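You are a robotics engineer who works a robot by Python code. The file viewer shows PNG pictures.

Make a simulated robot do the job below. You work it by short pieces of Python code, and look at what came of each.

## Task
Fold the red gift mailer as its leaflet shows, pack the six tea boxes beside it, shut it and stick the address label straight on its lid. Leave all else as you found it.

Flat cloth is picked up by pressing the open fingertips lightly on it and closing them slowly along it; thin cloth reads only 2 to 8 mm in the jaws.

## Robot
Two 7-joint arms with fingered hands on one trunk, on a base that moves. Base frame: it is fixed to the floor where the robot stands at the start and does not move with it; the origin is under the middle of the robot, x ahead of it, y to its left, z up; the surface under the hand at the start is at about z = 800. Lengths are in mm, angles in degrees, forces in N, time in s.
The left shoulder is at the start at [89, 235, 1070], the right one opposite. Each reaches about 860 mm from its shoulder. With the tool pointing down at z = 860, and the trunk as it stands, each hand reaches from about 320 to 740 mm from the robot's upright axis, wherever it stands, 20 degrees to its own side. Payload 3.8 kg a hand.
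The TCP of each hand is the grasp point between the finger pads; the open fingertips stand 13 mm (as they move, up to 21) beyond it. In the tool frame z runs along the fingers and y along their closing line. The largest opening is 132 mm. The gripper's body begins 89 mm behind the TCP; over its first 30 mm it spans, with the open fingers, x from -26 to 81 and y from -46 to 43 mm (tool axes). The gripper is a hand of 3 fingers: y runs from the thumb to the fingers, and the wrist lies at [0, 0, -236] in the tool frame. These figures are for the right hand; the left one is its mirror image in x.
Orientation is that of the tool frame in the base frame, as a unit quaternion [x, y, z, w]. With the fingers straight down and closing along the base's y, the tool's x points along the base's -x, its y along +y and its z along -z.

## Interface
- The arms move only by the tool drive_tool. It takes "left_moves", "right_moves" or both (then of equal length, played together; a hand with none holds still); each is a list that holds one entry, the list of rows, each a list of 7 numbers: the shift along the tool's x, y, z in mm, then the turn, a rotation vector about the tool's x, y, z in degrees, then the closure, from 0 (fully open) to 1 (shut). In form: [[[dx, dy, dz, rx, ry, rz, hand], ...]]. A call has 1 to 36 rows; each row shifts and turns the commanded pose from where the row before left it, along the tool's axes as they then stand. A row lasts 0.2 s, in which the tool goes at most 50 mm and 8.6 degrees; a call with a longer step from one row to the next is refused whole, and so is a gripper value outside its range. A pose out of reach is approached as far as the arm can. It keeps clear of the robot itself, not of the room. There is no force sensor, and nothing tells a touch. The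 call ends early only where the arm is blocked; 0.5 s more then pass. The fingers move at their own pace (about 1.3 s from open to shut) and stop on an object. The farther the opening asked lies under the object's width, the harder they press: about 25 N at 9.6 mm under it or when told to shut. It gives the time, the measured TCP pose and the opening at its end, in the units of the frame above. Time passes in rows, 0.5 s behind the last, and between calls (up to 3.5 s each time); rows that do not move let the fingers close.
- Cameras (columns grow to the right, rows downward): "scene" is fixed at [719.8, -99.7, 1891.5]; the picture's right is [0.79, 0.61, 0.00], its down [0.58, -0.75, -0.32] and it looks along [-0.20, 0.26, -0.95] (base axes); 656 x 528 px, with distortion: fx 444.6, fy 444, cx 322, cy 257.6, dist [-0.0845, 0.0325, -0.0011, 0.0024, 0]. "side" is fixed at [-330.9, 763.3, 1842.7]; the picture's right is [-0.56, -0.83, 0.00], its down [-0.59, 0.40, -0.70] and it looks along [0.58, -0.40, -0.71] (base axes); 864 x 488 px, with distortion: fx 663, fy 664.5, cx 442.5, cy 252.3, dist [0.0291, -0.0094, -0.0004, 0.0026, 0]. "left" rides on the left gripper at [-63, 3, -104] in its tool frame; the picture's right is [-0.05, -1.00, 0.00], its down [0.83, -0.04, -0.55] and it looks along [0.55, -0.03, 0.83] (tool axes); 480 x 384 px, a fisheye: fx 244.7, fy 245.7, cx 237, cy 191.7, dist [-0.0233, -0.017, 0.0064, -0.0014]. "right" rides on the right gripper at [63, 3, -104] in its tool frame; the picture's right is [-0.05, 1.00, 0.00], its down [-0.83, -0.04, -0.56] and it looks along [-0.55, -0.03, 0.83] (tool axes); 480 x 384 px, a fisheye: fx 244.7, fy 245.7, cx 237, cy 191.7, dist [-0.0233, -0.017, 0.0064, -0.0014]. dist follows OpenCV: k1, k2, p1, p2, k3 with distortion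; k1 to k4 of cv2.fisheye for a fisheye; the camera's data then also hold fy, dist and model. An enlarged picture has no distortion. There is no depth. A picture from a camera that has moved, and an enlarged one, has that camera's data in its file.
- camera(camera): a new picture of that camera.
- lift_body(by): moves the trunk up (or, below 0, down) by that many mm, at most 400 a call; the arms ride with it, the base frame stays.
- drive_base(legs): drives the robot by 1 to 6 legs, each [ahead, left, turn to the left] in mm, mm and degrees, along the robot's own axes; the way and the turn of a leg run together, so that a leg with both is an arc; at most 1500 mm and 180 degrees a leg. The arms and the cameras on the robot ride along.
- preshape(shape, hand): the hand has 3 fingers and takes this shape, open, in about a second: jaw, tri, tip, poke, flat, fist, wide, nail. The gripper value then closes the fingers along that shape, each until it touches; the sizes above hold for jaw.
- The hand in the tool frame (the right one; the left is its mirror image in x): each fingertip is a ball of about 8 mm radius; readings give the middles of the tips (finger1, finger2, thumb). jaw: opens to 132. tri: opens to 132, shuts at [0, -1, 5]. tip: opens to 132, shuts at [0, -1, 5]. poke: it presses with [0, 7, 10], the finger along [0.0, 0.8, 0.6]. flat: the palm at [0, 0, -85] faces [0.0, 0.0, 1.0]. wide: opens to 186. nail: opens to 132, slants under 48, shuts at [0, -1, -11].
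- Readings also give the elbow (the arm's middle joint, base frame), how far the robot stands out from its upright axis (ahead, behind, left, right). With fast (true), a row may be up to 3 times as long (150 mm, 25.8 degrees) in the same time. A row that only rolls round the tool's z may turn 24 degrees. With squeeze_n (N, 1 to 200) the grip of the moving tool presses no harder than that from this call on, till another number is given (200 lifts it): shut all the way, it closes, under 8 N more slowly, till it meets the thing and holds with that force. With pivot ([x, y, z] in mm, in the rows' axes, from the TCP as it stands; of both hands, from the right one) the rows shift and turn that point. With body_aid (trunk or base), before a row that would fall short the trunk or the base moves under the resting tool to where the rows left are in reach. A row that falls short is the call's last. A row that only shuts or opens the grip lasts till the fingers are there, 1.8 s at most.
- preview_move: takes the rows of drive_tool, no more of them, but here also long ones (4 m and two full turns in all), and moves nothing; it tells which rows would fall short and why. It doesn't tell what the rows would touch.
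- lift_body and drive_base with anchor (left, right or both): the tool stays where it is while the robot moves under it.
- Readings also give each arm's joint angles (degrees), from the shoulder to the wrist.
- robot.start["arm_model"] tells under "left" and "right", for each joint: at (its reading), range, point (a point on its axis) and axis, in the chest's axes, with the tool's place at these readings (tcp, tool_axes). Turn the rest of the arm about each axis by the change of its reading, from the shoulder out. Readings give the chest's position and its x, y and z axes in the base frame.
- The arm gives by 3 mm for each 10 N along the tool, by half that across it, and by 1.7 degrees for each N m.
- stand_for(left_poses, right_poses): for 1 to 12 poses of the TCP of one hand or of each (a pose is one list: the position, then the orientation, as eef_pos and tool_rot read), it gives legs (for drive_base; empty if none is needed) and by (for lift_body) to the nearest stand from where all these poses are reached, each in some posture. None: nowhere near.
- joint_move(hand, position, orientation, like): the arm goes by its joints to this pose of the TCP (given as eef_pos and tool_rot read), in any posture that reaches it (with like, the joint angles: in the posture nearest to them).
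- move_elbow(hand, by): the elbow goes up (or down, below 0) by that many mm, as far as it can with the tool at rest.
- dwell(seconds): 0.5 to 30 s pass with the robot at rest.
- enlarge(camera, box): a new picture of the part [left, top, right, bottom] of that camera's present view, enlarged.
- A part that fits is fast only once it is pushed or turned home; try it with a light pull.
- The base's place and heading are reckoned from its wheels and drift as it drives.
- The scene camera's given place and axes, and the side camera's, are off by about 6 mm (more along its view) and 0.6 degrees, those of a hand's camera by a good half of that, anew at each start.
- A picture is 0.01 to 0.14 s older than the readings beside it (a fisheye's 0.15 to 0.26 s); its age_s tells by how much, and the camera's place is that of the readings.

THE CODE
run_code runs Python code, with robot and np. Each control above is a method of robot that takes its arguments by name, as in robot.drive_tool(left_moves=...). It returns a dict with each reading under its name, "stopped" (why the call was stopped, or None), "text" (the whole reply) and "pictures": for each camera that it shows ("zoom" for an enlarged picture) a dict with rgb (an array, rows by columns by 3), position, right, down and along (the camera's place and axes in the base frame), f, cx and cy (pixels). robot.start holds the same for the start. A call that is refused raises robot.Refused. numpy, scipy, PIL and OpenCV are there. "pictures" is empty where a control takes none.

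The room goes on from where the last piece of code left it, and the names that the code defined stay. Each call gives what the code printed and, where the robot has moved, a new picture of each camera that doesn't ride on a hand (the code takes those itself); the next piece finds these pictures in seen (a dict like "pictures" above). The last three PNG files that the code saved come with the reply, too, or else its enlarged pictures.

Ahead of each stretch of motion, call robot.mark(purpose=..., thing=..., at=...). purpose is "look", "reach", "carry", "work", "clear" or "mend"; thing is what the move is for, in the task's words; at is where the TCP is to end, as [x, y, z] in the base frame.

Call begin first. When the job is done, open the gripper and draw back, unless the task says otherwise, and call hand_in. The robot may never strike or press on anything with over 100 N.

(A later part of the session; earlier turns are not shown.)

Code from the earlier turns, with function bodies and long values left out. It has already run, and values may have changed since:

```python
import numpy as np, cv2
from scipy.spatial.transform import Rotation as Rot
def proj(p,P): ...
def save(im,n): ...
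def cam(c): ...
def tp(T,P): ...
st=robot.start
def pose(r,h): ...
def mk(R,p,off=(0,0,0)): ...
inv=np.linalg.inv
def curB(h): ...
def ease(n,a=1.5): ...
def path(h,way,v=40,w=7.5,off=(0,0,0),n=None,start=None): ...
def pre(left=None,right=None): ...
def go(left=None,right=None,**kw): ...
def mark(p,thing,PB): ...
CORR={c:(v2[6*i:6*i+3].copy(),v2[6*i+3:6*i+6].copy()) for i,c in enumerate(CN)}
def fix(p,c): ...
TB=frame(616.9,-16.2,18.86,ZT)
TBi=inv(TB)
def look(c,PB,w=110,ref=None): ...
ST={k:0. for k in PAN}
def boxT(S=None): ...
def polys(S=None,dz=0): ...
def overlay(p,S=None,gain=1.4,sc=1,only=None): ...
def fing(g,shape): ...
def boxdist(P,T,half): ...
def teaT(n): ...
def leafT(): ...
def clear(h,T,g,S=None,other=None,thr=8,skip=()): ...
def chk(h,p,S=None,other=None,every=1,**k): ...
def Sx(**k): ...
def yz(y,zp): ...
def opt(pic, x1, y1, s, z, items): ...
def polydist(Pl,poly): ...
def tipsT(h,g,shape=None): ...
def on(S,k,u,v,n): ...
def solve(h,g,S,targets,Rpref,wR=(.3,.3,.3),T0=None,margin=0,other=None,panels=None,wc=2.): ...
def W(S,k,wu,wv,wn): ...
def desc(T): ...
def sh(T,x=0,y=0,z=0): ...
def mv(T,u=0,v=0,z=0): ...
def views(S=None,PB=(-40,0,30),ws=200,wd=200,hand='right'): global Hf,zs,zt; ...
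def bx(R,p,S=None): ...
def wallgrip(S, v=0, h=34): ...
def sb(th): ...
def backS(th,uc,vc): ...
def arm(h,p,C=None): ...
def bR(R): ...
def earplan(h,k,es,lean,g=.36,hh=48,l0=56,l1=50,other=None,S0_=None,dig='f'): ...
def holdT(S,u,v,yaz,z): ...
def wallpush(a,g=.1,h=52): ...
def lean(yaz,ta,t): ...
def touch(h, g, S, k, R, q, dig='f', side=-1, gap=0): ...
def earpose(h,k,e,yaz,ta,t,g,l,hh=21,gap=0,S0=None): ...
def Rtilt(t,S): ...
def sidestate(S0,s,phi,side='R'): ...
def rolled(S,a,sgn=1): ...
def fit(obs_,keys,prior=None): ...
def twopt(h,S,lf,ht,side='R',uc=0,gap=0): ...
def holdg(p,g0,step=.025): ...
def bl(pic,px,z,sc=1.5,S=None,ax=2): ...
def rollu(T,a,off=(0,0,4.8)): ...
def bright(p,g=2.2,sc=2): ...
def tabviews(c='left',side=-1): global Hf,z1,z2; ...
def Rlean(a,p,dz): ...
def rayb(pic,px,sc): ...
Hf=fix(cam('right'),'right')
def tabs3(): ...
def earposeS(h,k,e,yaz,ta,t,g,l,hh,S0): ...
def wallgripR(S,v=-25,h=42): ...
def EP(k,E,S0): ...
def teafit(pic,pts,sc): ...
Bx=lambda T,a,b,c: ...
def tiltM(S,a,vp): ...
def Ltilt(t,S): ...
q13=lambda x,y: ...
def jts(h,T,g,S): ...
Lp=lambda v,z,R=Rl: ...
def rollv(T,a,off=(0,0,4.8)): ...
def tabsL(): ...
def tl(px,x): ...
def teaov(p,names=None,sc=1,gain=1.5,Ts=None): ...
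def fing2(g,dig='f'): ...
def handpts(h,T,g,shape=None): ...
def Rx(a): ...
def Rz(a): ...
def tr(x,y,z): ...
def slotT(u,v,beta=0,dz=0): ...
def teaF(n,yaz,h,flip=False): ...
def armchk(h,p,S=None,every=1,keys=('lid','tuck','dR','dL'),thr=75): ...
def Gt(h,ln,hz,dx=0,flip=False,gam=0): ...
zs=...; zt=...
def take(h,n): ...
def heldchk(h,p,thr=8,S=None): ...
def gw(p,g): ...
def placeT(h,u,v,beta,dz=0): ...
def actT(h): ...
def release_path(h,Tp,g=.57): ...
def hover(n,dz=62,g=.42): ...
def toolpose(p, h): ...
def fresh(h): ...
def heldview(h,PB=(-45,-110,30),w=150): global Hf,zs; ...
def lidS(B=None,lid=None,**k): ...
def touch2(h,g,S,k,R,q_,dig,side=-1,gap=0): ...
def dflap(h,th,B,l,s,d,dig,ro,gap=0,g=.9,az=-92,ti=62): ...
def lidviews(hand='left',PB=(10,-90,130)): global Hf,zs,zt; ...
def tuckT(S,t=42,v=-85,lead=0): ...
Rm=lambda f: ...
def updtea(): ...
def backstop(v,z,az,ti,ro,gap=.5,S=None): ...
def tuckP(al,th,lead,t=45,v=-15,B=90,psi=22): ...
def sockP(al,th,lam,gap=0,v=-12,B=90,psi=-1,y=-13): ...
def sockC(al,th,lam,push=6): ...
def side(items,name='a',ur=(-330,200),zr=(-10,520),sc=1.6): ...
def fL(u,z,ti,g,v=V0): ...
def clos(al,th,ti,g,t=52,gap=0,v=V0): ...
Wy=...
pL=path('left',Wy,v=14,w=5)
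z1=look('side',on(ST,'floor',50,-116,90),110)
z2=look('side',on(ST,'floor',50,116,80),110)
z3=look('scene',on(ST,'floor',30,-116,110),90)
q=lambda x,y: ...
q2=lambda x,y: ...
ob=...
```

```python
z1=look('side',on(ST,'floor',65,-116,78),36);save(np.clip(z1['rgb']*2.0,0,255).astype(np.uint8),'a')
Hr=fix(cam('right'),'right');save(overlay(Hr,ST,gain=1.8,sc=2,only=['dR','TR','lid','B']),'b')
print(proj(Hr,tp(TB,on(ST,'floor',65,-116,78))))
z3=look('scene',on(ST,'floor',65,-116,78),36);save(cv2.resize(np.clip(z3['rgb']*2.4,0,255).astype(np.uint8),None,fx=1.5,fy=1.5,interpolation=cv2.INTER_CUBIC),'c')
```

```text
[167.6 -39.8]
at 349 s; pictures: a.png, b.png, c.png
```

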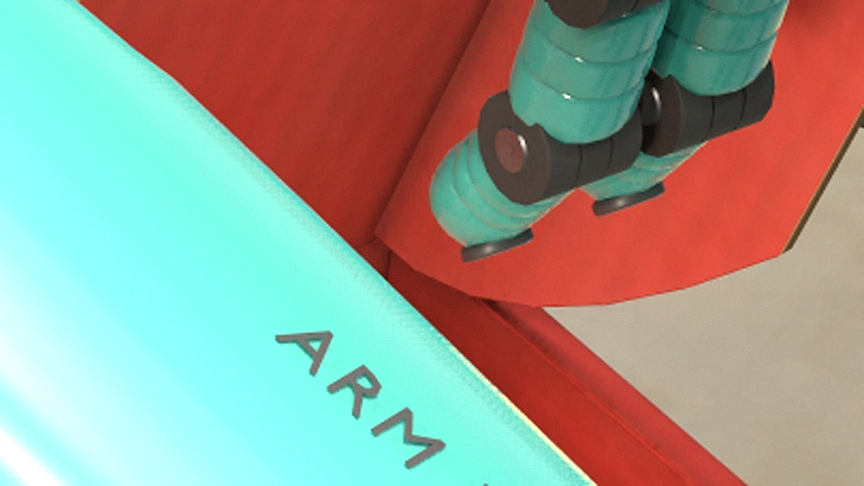

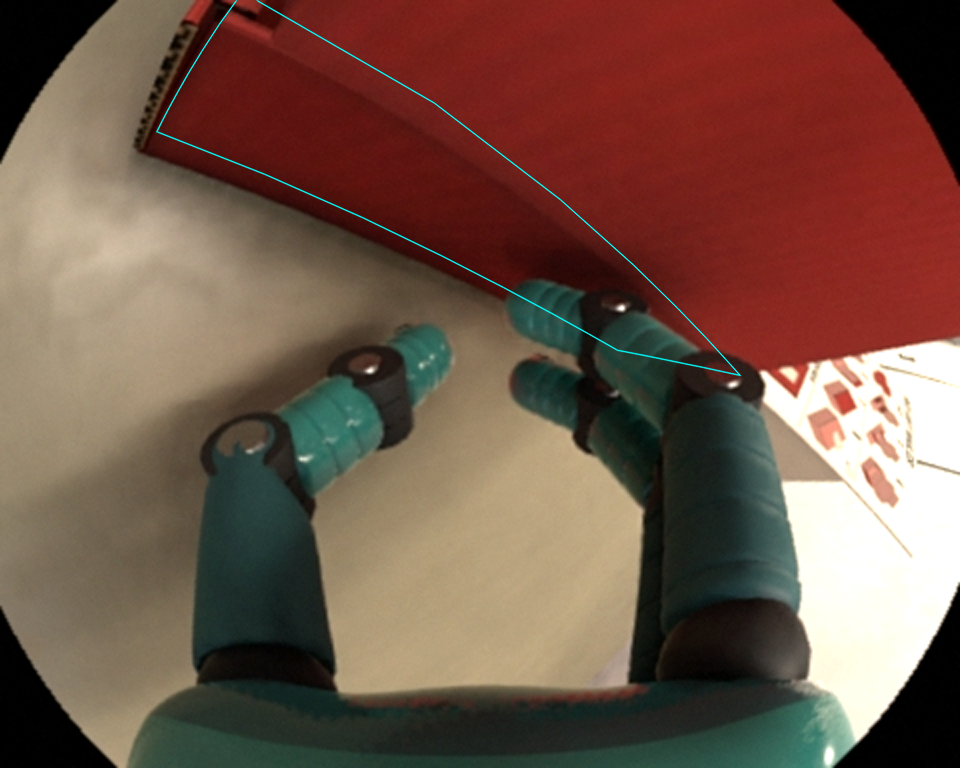

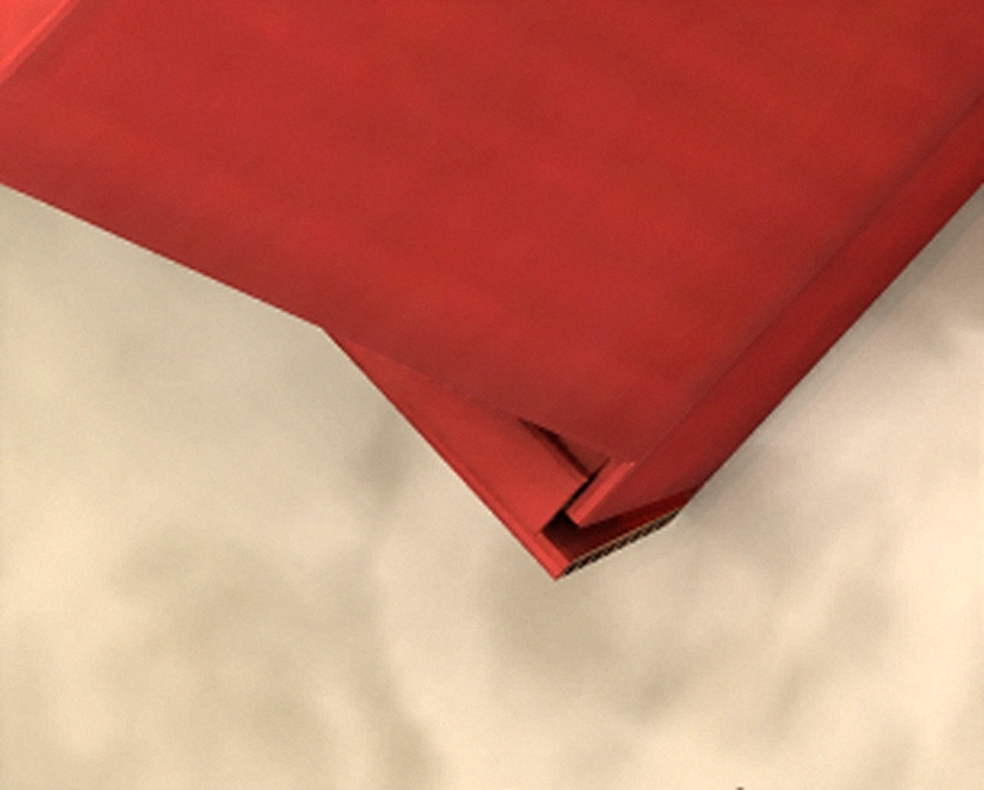

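```python
ob1=[o for o in ob if o[1] in('SL','SR')]+[(z3,'SR',(79.8,-197,-2.2),q(556,579)),(z3,'SR',(79.8,-123.2,-2.2),q(679,517)),(Hr,'SR',(79.8,-123.2,-2.2),q2(137,147)),(zt,'F',(-151.7,120.2,-1.1),q(533,46)),(zs,'SR',(-79.8,-197,-2.2),((953+.5)/1.3-.5,(487+.5)/1.3-.5))]
ob1=[o for o in ob1 if not(o[0] is not z3 and o[0] is not zt and o[0] is not z2 and o[0] is not Hr and o[0] is not zs)]
fit(ob1,['u','v','yaw'])
fit(ob1+[o for o in ob if o[1] not in('SL','SR')]+[(Hr,'B',(152.5,-120.2,-2.2),q2(222,16))],['u','v','yaw','B','lid','tuck','dL','dR'])
fit(ob1+[o for o in ob if o[1] not in('SL','SR')]+[(Hr,'B',(152.5,-120.2,-2.2),q2(222,16))],['u','v','yaw','B','lid','tuck','dL','dR','ry','z'])
print(CORR)
```

```text
{'u': -79.2, 'v': -93.0, 'yaw': -24.0} res [ 1.1  2.8  1.  -2.4  1.5  0.3 -2.2  0.8  1.7  1.7  1.6  1.9 -0.3 -5.3 -1.  -1.5 -0.9 -2.8]
{'u': -79.3, 'v': -93.4, 'yaw': -24.1, 'B': 90.8, 'lid': 19.5, 'tuck': 57.9, 'dL': 83.7, 'dR': 79.3} res [ 0.6  3.1  0.8 -1.8  1.5  0.6 -1.9  0.5  1.2  2.1  1.2  2.2 -1.1 -5.9 -1.  -1.1 -0.6 -2.8 -1.1  0.3  0.8  0.3 -1.2  1.1  1.2  3.4 -5.7  1.7  7.8
 -3.2 -5.9  3.4 -2.4  1.4 -4.1  0.  -1.7  1.   1.3  1.3  1.5  3.3  2.4 -0.8]
{'u': -78.5, 'v': -93.8, 'yaw': -24.2, 'B': 90.3, 'lid': 18.5, 'tuck': 57.7, 'dL': 83.7, 'dR': 79.3, 'ry': -1.3, 'z': -1.3} res [-0.   2.3  0.2 -2.3  1.5  1.  -1.4  1.3  0.6  1.3  1.8  2.9 -2.  -4.1 -0.9 -0.7 -0.8  1.1 -1.   0.3  0.9  0.5 -1.1  1.1  1.1  3.4 -5.4  1.7  7.9
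 -3.3 -6.   3.  -2.3  1.7 -4.   0.4 -1.6  1.3  1.4  1.3  1.4  3.3  2.2 -1. ]
{'scene': (array([ 8.3, -1.3,  1.2]), array([-1. , -0. ,  0.4])), 'side': (array([ 1.7, -3.8,  4. ]), array([-0.1, -0.3,  0.1])), 'right': (array([-1.5,  1.4, -5.4]), array([-0.3, -0.1,  0.2])), 'left': (array([-0. ,  0.5, -2.2]), array([-0.5, -0.2,  0.1]))}
at 349 s; pictures: none, as the robot has not moved
```

```python
ST.update(u=-79.2,v=-93.2,yaw=-24.1,B=90,lid=19.5,tuck=57,ry=0,z=1,dL=83,dR=78.5);updtea() if 0 else None
Rr=curB('right')[:3,:3]
def rflap(al,dr,s=82,d=54,gap=0):
    S=lidS(90,al,dR=dr);return touch('right',.9,S,'dR',Rr,(152.5+s,-112.2-d),'f2',gap=gap)
fR=lambda u,v,z: mk(Rr,tp(boxT(),[u,v,z]),tipsT('right',.9)['f2'])
T1,n,pp=rflap(16.5,78.5,gap=7);T2,n2,pp2=rflap(16.5,92);print(n,pp,n2,pp2,tp(inv(boxT()),tp(T1,tipsT('right',.9)['f2'])),tp(inv(boxT()),tp(T2,tipsT('right',.9)['f2'])))
WL=[(fL(-42,212,9,.4),.4),(fL(-22,250,9,.4),.4),(fL(-6,280,8,.4),.4),clos(8,56,8,.4,t=50,gap=12)[0],clos(8,56,8,.4,t=50,gap=2)[0]]
pL=path('left',WL,v=22,w=5)
pL2=path('left',[clos(12,58,8,.4,t=50,gap=-.5)[0],clos(16.5,59.5,8,.4,t=50,gap=-1)[0]],v=10,start=pL[-1])
pR=path('right',[fR(124,-70,72),fR(112,-135,105),fR(55,-152,128),T1],v=24)
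print(len(pL),len(pL2),len(pR))
for al in (7,12,19.5): print('al',al);chk('left',pL,lidS(90,al,tuck=56),thr=5)
chk('right',pR,lidS(90,10),thr=12,other=pL)
A=armchk('right',pR,lidS(90,10),every=3)
side([('left',T,g,lidS(90,a,tuck=56)) for (T,g),a in zip(pL[1::2],(16,10,8,8,8,8))],ur=(-200,200),zr=(100,420),sc=2.4)
```

```text
f2m [ 257. -154.  -20.] f2m [ 257. -154.  -13.] [   9.2 -140.5  137.3] [   4.3 -124.1  135.9]
8 5 12
al 7
0 {'tuck:thd': -8.3, 'tuck:thm': -9.1}
1 {'lid:thtip': 1.1, 'tuck:thtip': -4.0, 'tuck:thd': 0.4}
7 {'tuck:f1tip': -0.4, 'tuck:f1d': 2.3, 'tuck:f2tip': -0.4, 'tuck:f2d': 2.3}
al 12
0 {'lid:thtip': -2.9, 'lid:thd': -3.9, 'tuck:thtip': -1.2, 'tuck:thd': -7.7, 'tuck:thm': -0.1}
1 {'tuck:thtip': 4.8}
3 {'tuck:f1tip': 1.1, 'tuck:f2tip': 1.1}
al 19.5
0 {'lid:thtip': 4.2}
1 {'tuck:f1d': 2.2, 'tuck:f1m': 4.6, 'tuck:f2d': 2.2, 'tuck:f2m': 4.6}
2 {'tuck:f1tip': -5.4, 'tuck:f1d': -1.8, 'tuck:f2tip': -5.4, 'tuck:f2d': -1.8}
0 {'B:f1tip': 8.6, 'B:f1d': 9.7, 'lid:f1d': 11.4}
10 {'dR:f2tip': 10.7, 'dR:f2d': 10.8, 'dR:f2m': 9.5}
11 {'dR:f2tip': 5.9, 'dR:f2d': 6.0, 'dR:f2m': 4.7}
0 [ 77  59 -35  77 116 -93 -66] elb [-200 -445  171] wr [  76 -335  208] 0.0 {}
3 [ 73  68 -31  79 121 -98 -69] elb [-228 -480  191] wr [  56 -398  235] 0.0 {}
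6 [ 66  78 -25  87 128 -98 -69] elb [-271 -516  216] wr [  13 -438  267] 0.0 {}
9 [ 54  88 -18 104 137 -90 -65] elb [-322 -544  251] wr [ -52 -421  290] 0.0 {}
11 [ 52  91 -16 110 138 -85 -63] elb [-331 -547  260] wr [ -72 -401  294] 0.0 {}
at 349 s; pictures: a.png
```

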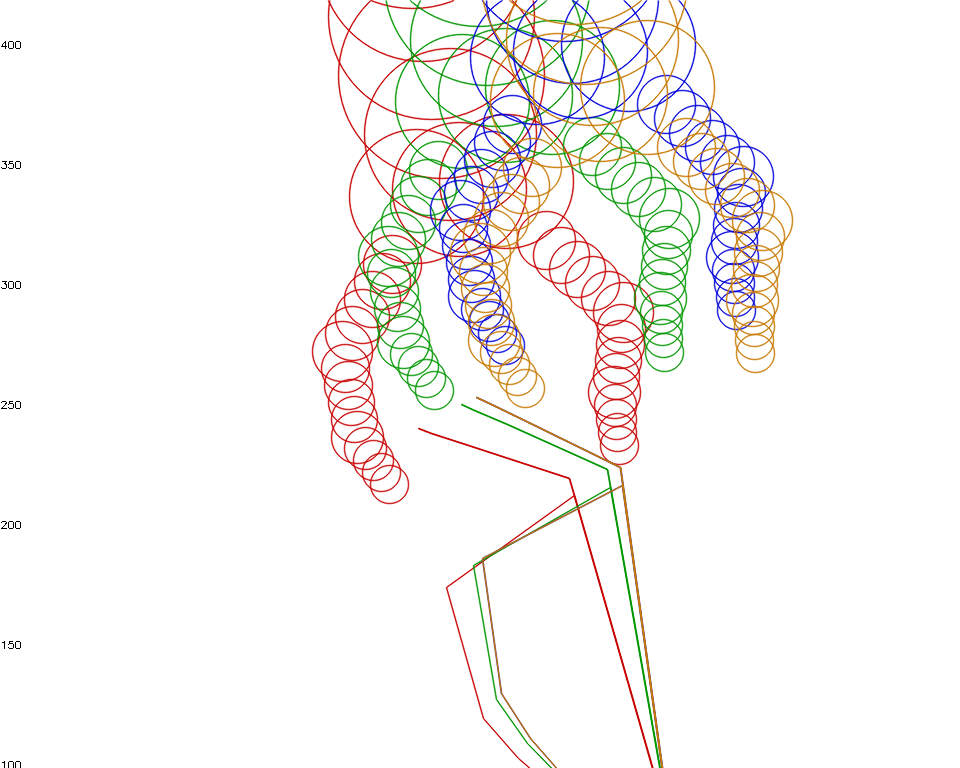

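```python
Rr0=curB('right')[:3,:3].copy();Rr=Rot.from_euler('z',-16,degrees=True).as_matrix()@Rr0
def rflap(al,dr,s=82,d=54,gap=0):
    S=lidS(90,al,dR=dr);return touch('right',.9,S,'dR',Rr,(152.5+s,-112.2-d),'f2',gap=gap)
fR=lambda u,v,z,k=1: mk(Rot.from_euler('z',-16*k,degrees=True).as_matrix()@Rr0,tp(boxT(),[u,v,z]),tipsT('right',.9)['f2'])
T1,n,pp=rflap(16.5,78.5,gap=9);print(n,pp)
pL=path('left',[(fL(-53,203,9,.2),.2),(fL(-50,250,9,.2),.2),(fL(-18,285,8,.35),.35),(clos(8,56,8,.4,t=50,gap=14)[0],.4)],v=20,w=5,n=12)
pR=path('right',[fR(124,-70,72,.3),fR(112,-135,105,.7),fR(55,-152,128),T1],v=24)
print(len(pL),len(pR))
for al in (7,19.5): print('al',al);chk('left',pL,lidS(90,al,tuck=56),thr=5)
chk('right',pR,lidS(90,10),thr=12,other=pL)
pre(pL,pR)
mark('mend','tuck flap and right dust flap of the mailer lid',pL[-1][0])
r=go(pL,pR)
ST.update(lid=8,tuck=56)
lidviews('left',on(ST,'lid',240,0,0))
```

```text
f2tip [ 234. -166.  -19.]
12 12
al 7
0 {'tuck:thd': -3.2, 'tuck:thm': -9.9}
1 {'lid:thtip': -5.4, 'lid:thd': -5.3, 'lid:thm': 3.7, 'tuck:thtip': 0.9, 'tuck:thd': -8.7, 'tuck:thm': -4.0}
2 {'lid:thtip': -0.8, 'lid:thd': 1.7, 'tuck:thtip': -0.2, 'tuck:thd': 1.0}
al 19.5
0 {'lid:thtip': 2.1, 'lid:thd': 3.0, 'tuck:thd': 4.9}
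0 {'B:f1tip': 8.5, 'B:f1d': 9.5, 'lid:f1d': 11.2, 'lid:f1m': 12.0}
10 {'dR:f2tip': 11.8}
11 {'dR:f2tip': 7.2, 'dR:f2d': 7.7, 'dR:f2m': 7.5}
every row is in reach
left fingertips at the last pose, as now bent (base frame): [[596.0, -147.0, 1072.0], [593.0, -171.0, 1072.0], [691.0, -168.0, 1086.0]]
right fingertips at the last pose, as now bent (base frame): [[544.0, -280.0, 944.0], [567.0, -274.0, 940.0], [558.0, -299.0, 921.0]]
t 351.9
left tcp [ -24.1 -148.2  281.9] err [ 1.8 -0.4  0.3] rot [-0.1  0.2 -0.1] w 77.8 
   tips [[-59.1, -119.9, 270.6], [-70.3, -140.6, 270.5], [20.2, -167.9, 284.6]] tool [[-11.5, 44.7, 5.2], [12.0, 46.4, 5.1], [-0.1, -48.4, 4.0]] 
   q [144.  18. -68.  56. -78. 103.  49.] elbow [-156.  129.  417.]
right tcp [-145.2 -239.7  135.1] err [-2.8  0.   1.9] rot [-0.3  0.1  0.3] w 14.0 
   tips [[-154.7, -226.2, 144.6], [-131.2, -226.1, 140.8], [-148.2, -247.2, 120.7]] tool [[11.7, 14.5, 4.1], [-12.0, 15.7, 4.7], [0.0, -15.8, 4.7]] 
   q [ 18.  99.  13. 118. 142. -69. -56.] elbow [-384. -559.  296.]
at 352 s; pictures: scene, side, a.png, b.png, c.png
```

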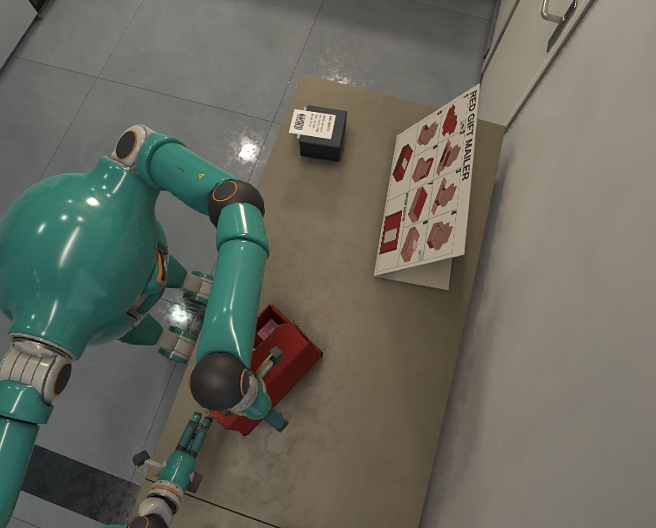

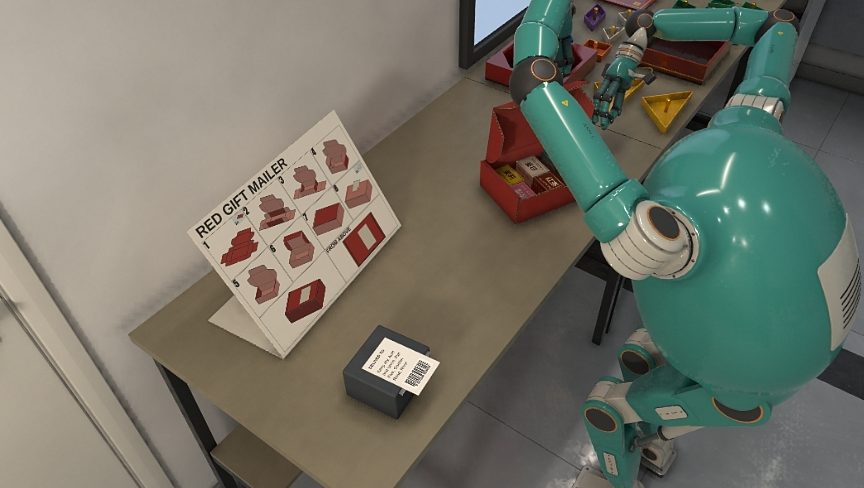

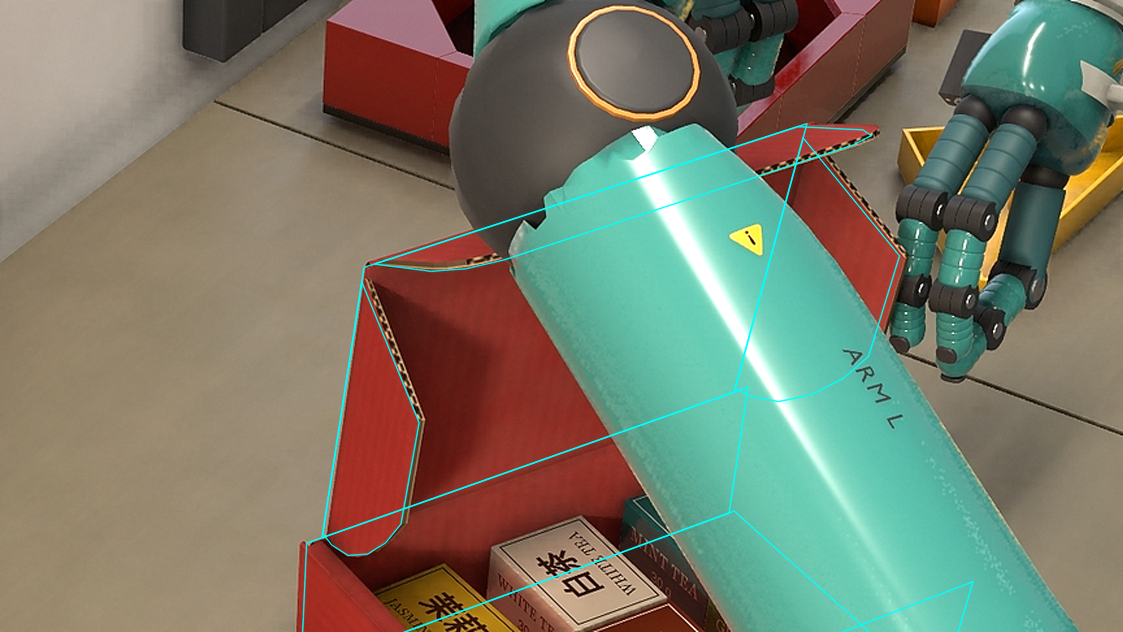

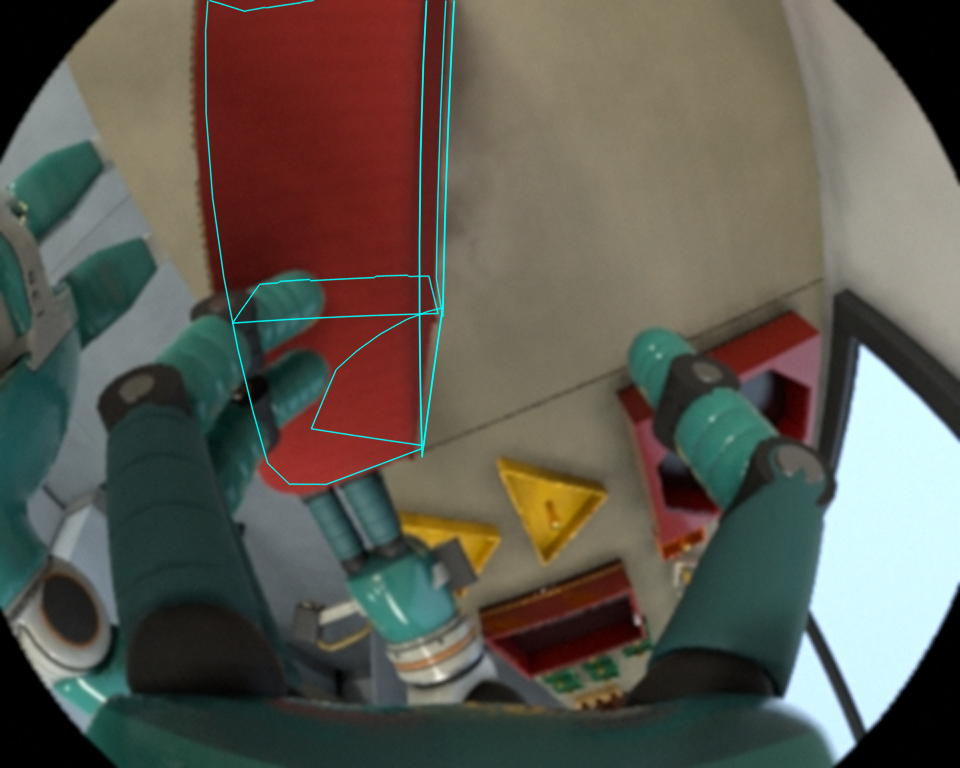

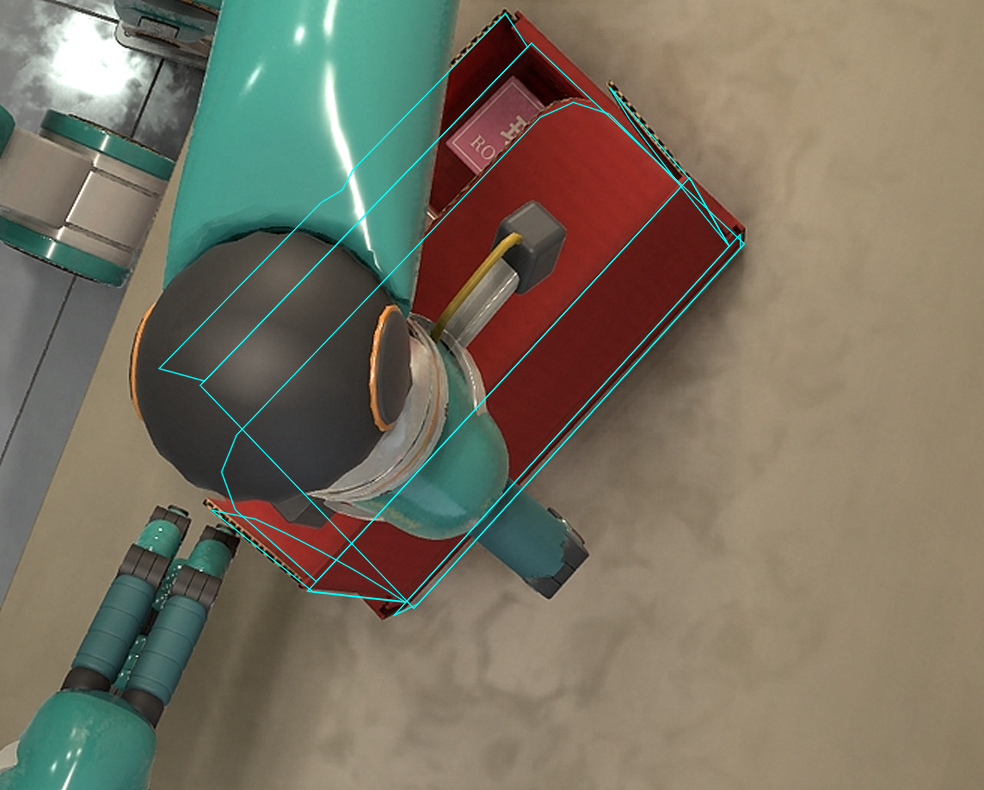

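```python
ST.update(lid=8.5,tuck=56.5)
pL=path('left',[clos(9,56.5,8,.4,t=49,gap=1)[0],clos(13,58,8,.4,t=49,gap=-.5)[0],clos(17.5,60,8,.4,t=49,gap=-1)[0]],v=11)
T2,n,pp=rflap(17.5,93,d=48);print(n,pp)
pR0=[(curB('right'),.9)]*(len(pL)-2)
pR=pR0+path('right',[T2],v=6);print(len(pL),len(pR))
mark('work','right dust flap of the mailer lid',T2)
r=go(pL,pR)
ST.update(lid=17.5,tuck=60,dR=90)
lidviews('left',on(ST,'lid',230,0,0))
z1=look('side',on(ST,'floor',40,-116,100),70);save(overlay(z1,ST,gain=1.8,sc=1.3,only=['dR','TR']),'a')
```

```text
f2m [ 257. -148.  -13.]
6 9
t 354.2
left tcp [ -58.5 -133.1  251.8] err [ 0.6 -0.3 -0.1] rot [-0.1  0.2 -0.1] w 79.5 
   tips [[-96.1, -104.1, 240.1], [-106.3, -124.6, 240.2], [-13.8, -153.2, 254.3]] tool [[-11.1, 47.4, 5.2], [11.7, 48.3, 5.1], [0.0, -48.8, 4.2]] 
   q [139.  24. -68.  74. -78.  99.  60.] elbow [-139.  163.  407.]
right tcp [-136.6 -222.5  133.2] err [-1.6 -0.9  1.1] rot [-0.1  0.2 -0.3] w 13.9 
   tips [[-145.9, -208.9, 142.8], [-122.3, -210.6, 138.0], [-139.7, -229.9, 118.8]] tool [[11.7, 14.5, 4.1], [-12.4, 14.0, 4.3], [0.0, -15.8, 4.7]] 
   q [ 33.  97.  -2. 120. 138. -68. -52.] elbow [-370. -559.  288.]
at 354 s; pictures: scene, side, b.png, c.png, a.png
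```

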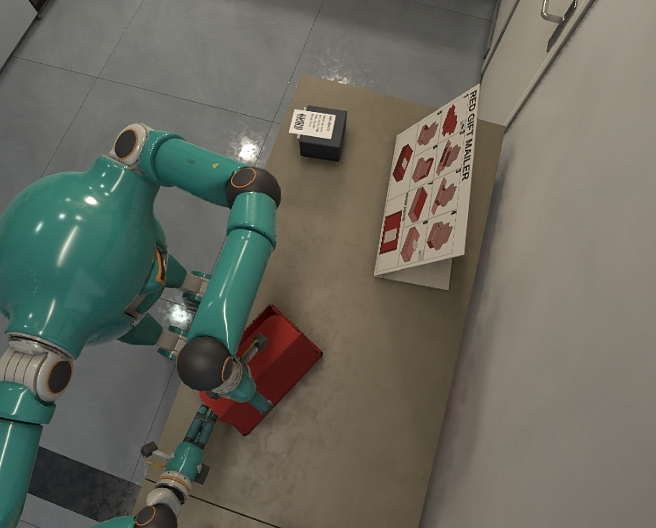

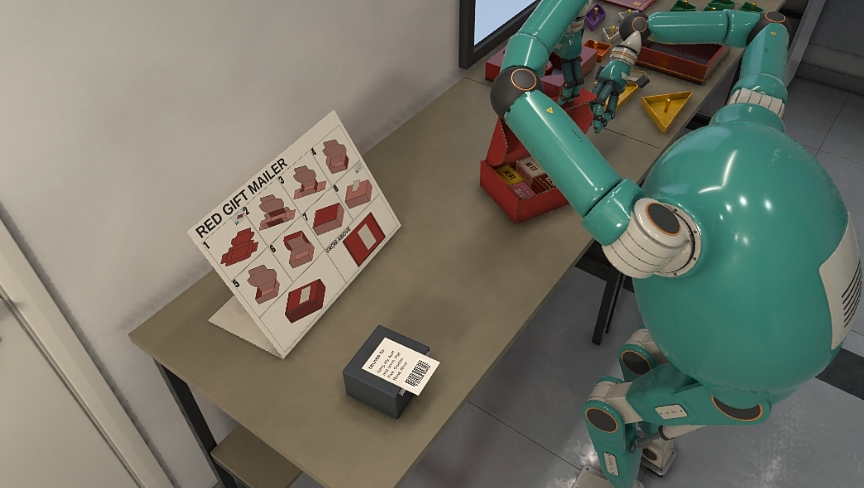

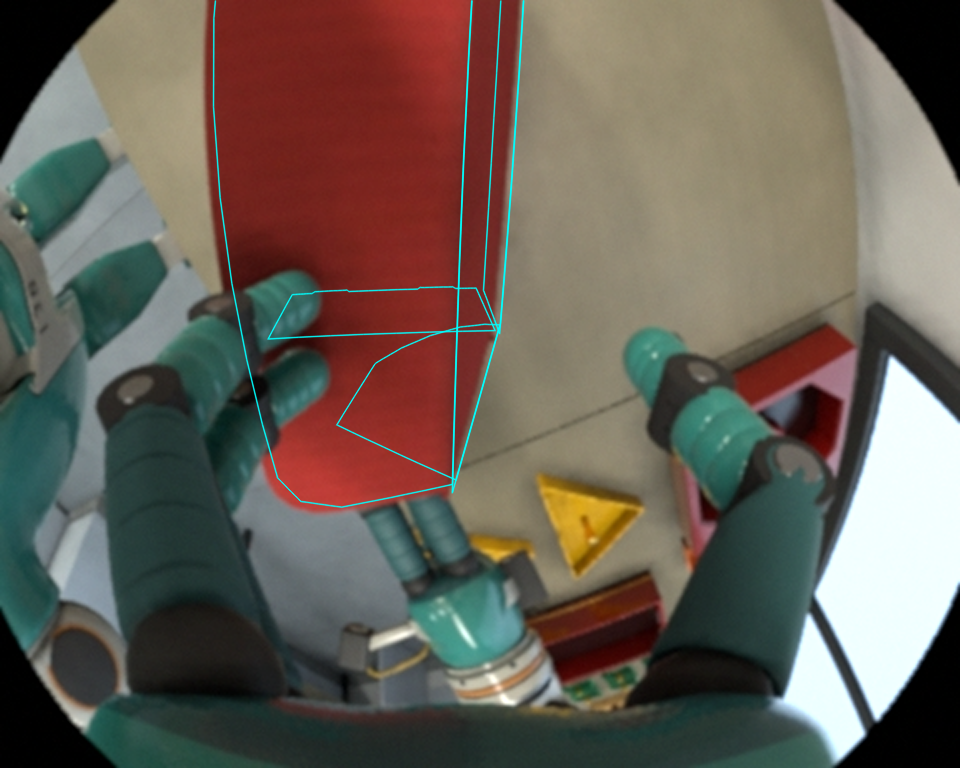

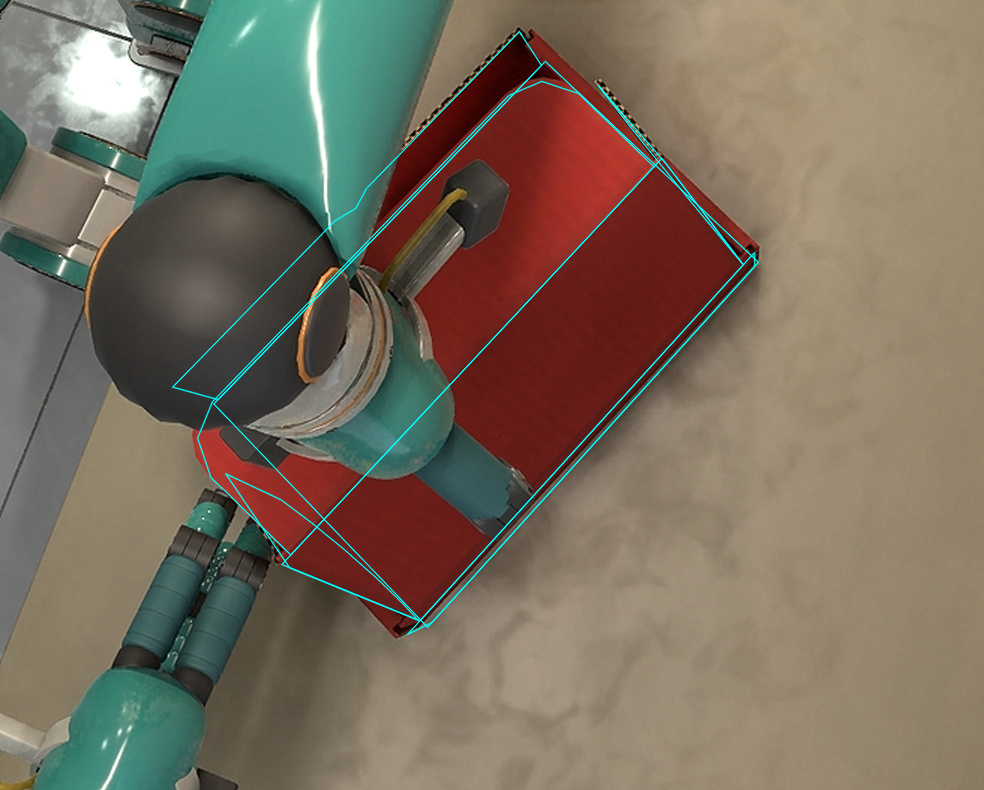

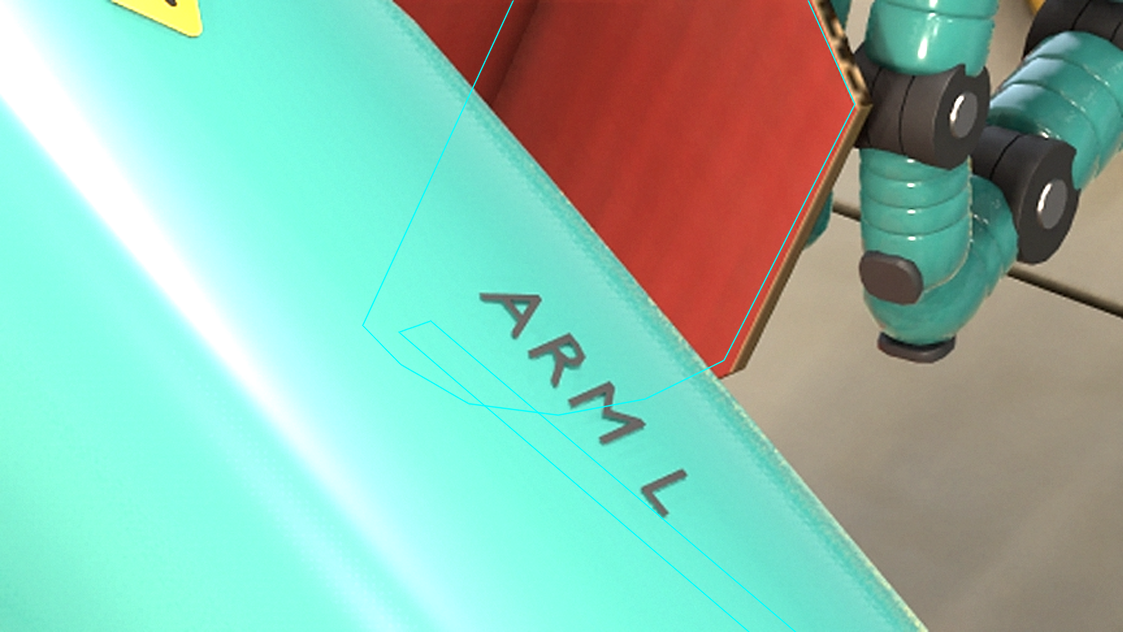

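```python
als=np.interp(ease(8)[0],[0,1],[17.5,36]);ths=np.interp(als,[17.5,28,36],[60,63,65.5])
pL=[(clos(a,t,np.interp(a,[17.5,36],[8,9]),.4,t=49,gap=-1.2)[0],.4) for a,t in zip(als,ths)]
pR=[(rflap(a,92.5,d=48)[0],.9) for a in als]
print(clear('right',pR[-1][0],.9,lidS(90,36,tuck=65,dR=90),other=pL[-1],thr=12))
mark('work','mailer lid',pL[-1][0])
r=go(pL,pR)
ST.update(lid=36,tuck=65.5,dR=90)
lidviews('left',on(ST,'lid',220,0,0))
```

```text
{'lid:f2p': 10.8, 'dR:f1tip': 8.7, 'dR:f1d': 8.8, 'dR:f1m': 7.1, 'dR:f2tip': 0.3, 'dR:f2d': 0.4, 'dR:f2m': -1.3, 'dR:f2p': 8.3}
t 356.3
left tcp [-102.4 -113.2  209.3] err [ 0.9 -0.1 -0.6] rot [-0.1  0.3 -0.1] w 80.3 
   tips [[-139.9, -84.3, 196.9], [-150.0, -104.7, 196.9], [-56.5, -133.6, 213.2]] tool [[-11.1, 47.4, 5.2], [11.7, 48.3, 5.1], [-0.1, -50.2, 3.8]] 
   q [135.  29. -68.  93. -79.  95.  72.] elbow [-129.  198.  391.]
right tcp [-151.4 -217.5  106.3] err [-1.3 -2.1 -0. ] rot [-0.1  0.1 -0.2] w 13.6 
   tips [[-160.8, -203.9, 115.9], [-137.2, -204.0, 111.7], [-154.5, -224.9, 91.9]] tool [[11.7, 14.5, 4.1], [-12.2, 15.5, 5.0], [0.0, -15.8, 4.7]] 
   q [ 26.  96.   1. 123. 136. -64. -53.] elbow [-376. -560.  281.]
at 356 s; pictures: scene, side, a.png, b.png, c.png
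```

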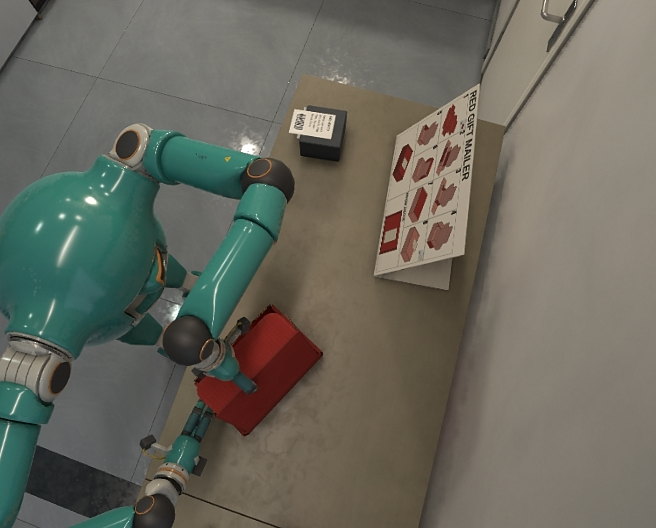

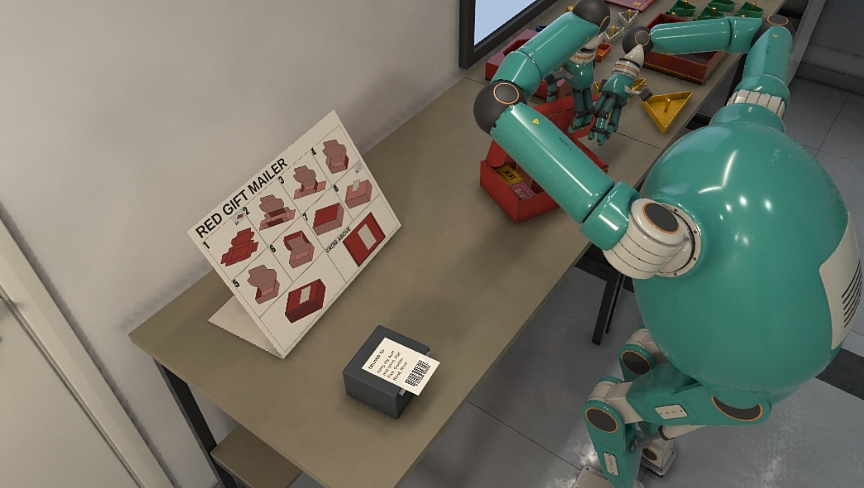

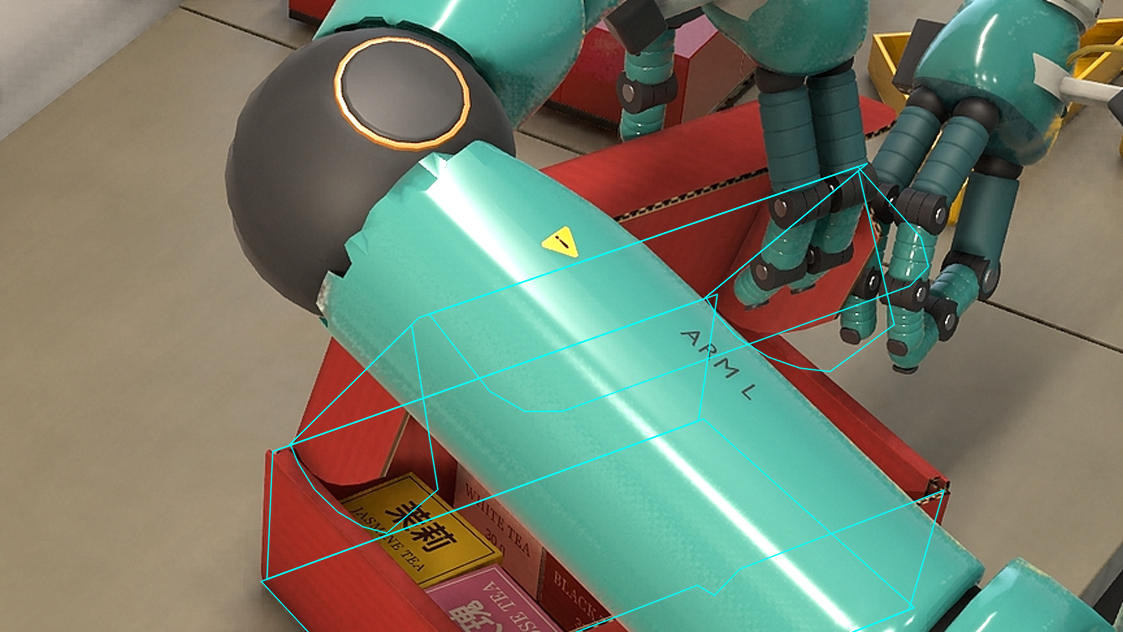

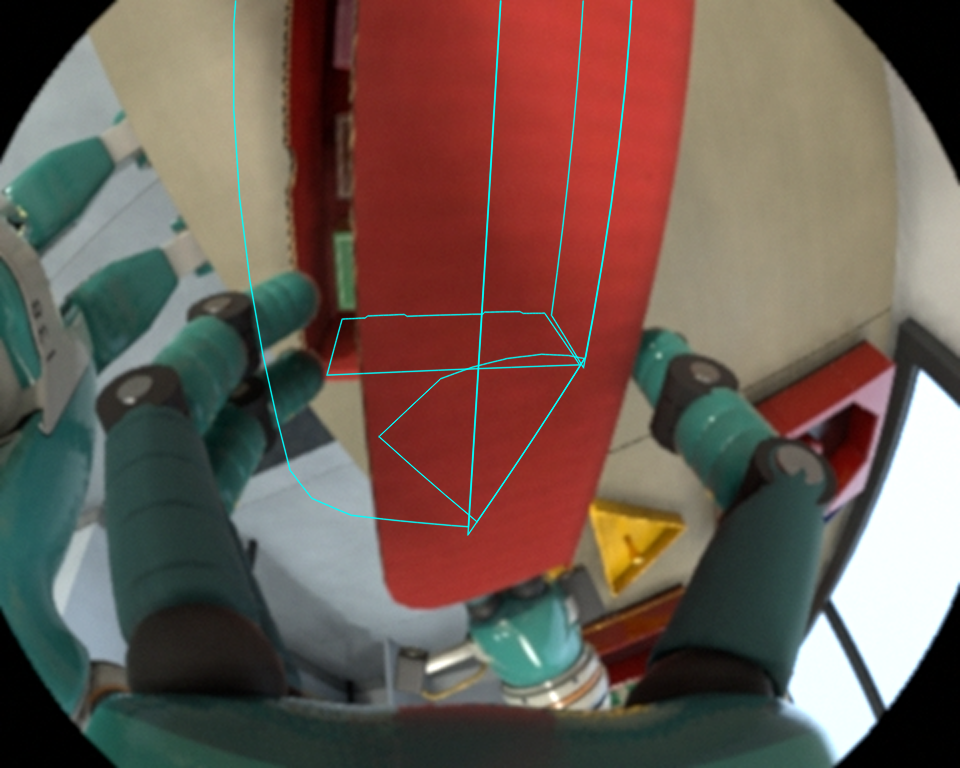

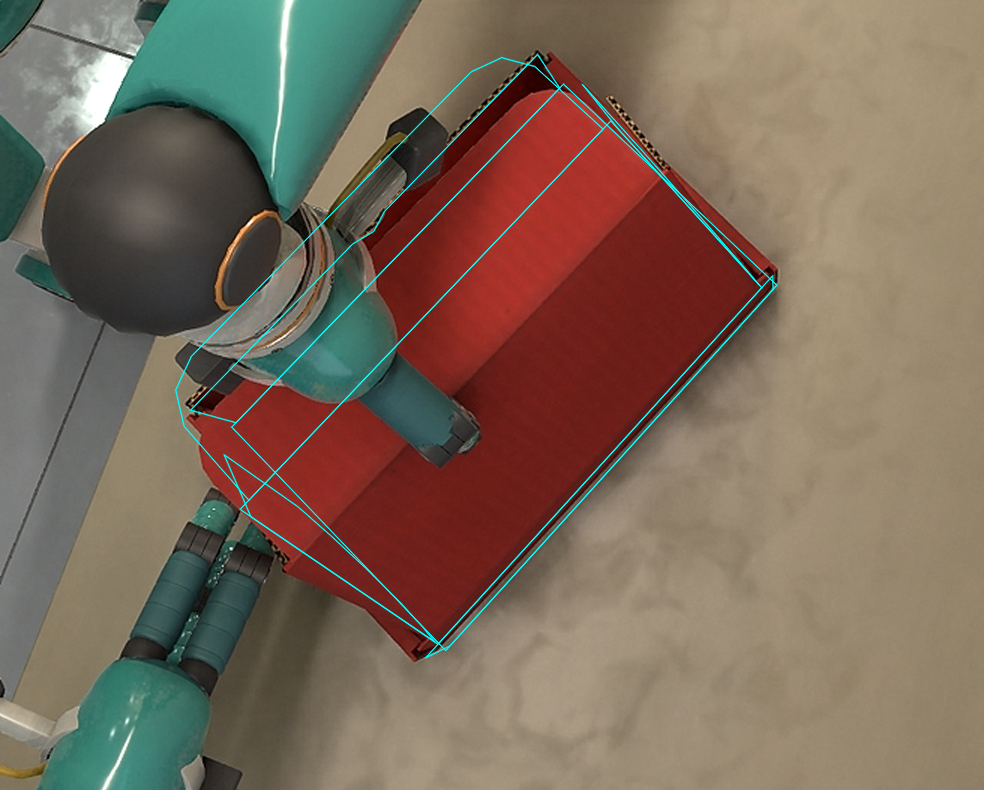

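```python
ST.update(lid=21,tuck=57,dR=88)
z2=look('side',on(ST,'floor',60,116,80),40);save(np.clip(z2['rgb']*1.5,0,255).astype(np.uint8),'a')
z3=look('scene',on(ST,'floor',55,116,85),40);save(cv2.resize(np.clip(z3['rgb']*2.2,0,255).astype(np.uint8),None,fx=1.5,fy=1.5,interpolation=cv2.INTER_CUBIC),'c')
Hr=fix(cam('right'),'right');save(overlay(Hr,ST,gain=1.8,sc=2,only=['dR','TR','lid','B']),'b')
```

```text
at 356 s; pictures: a.png, c.png, b.png
```

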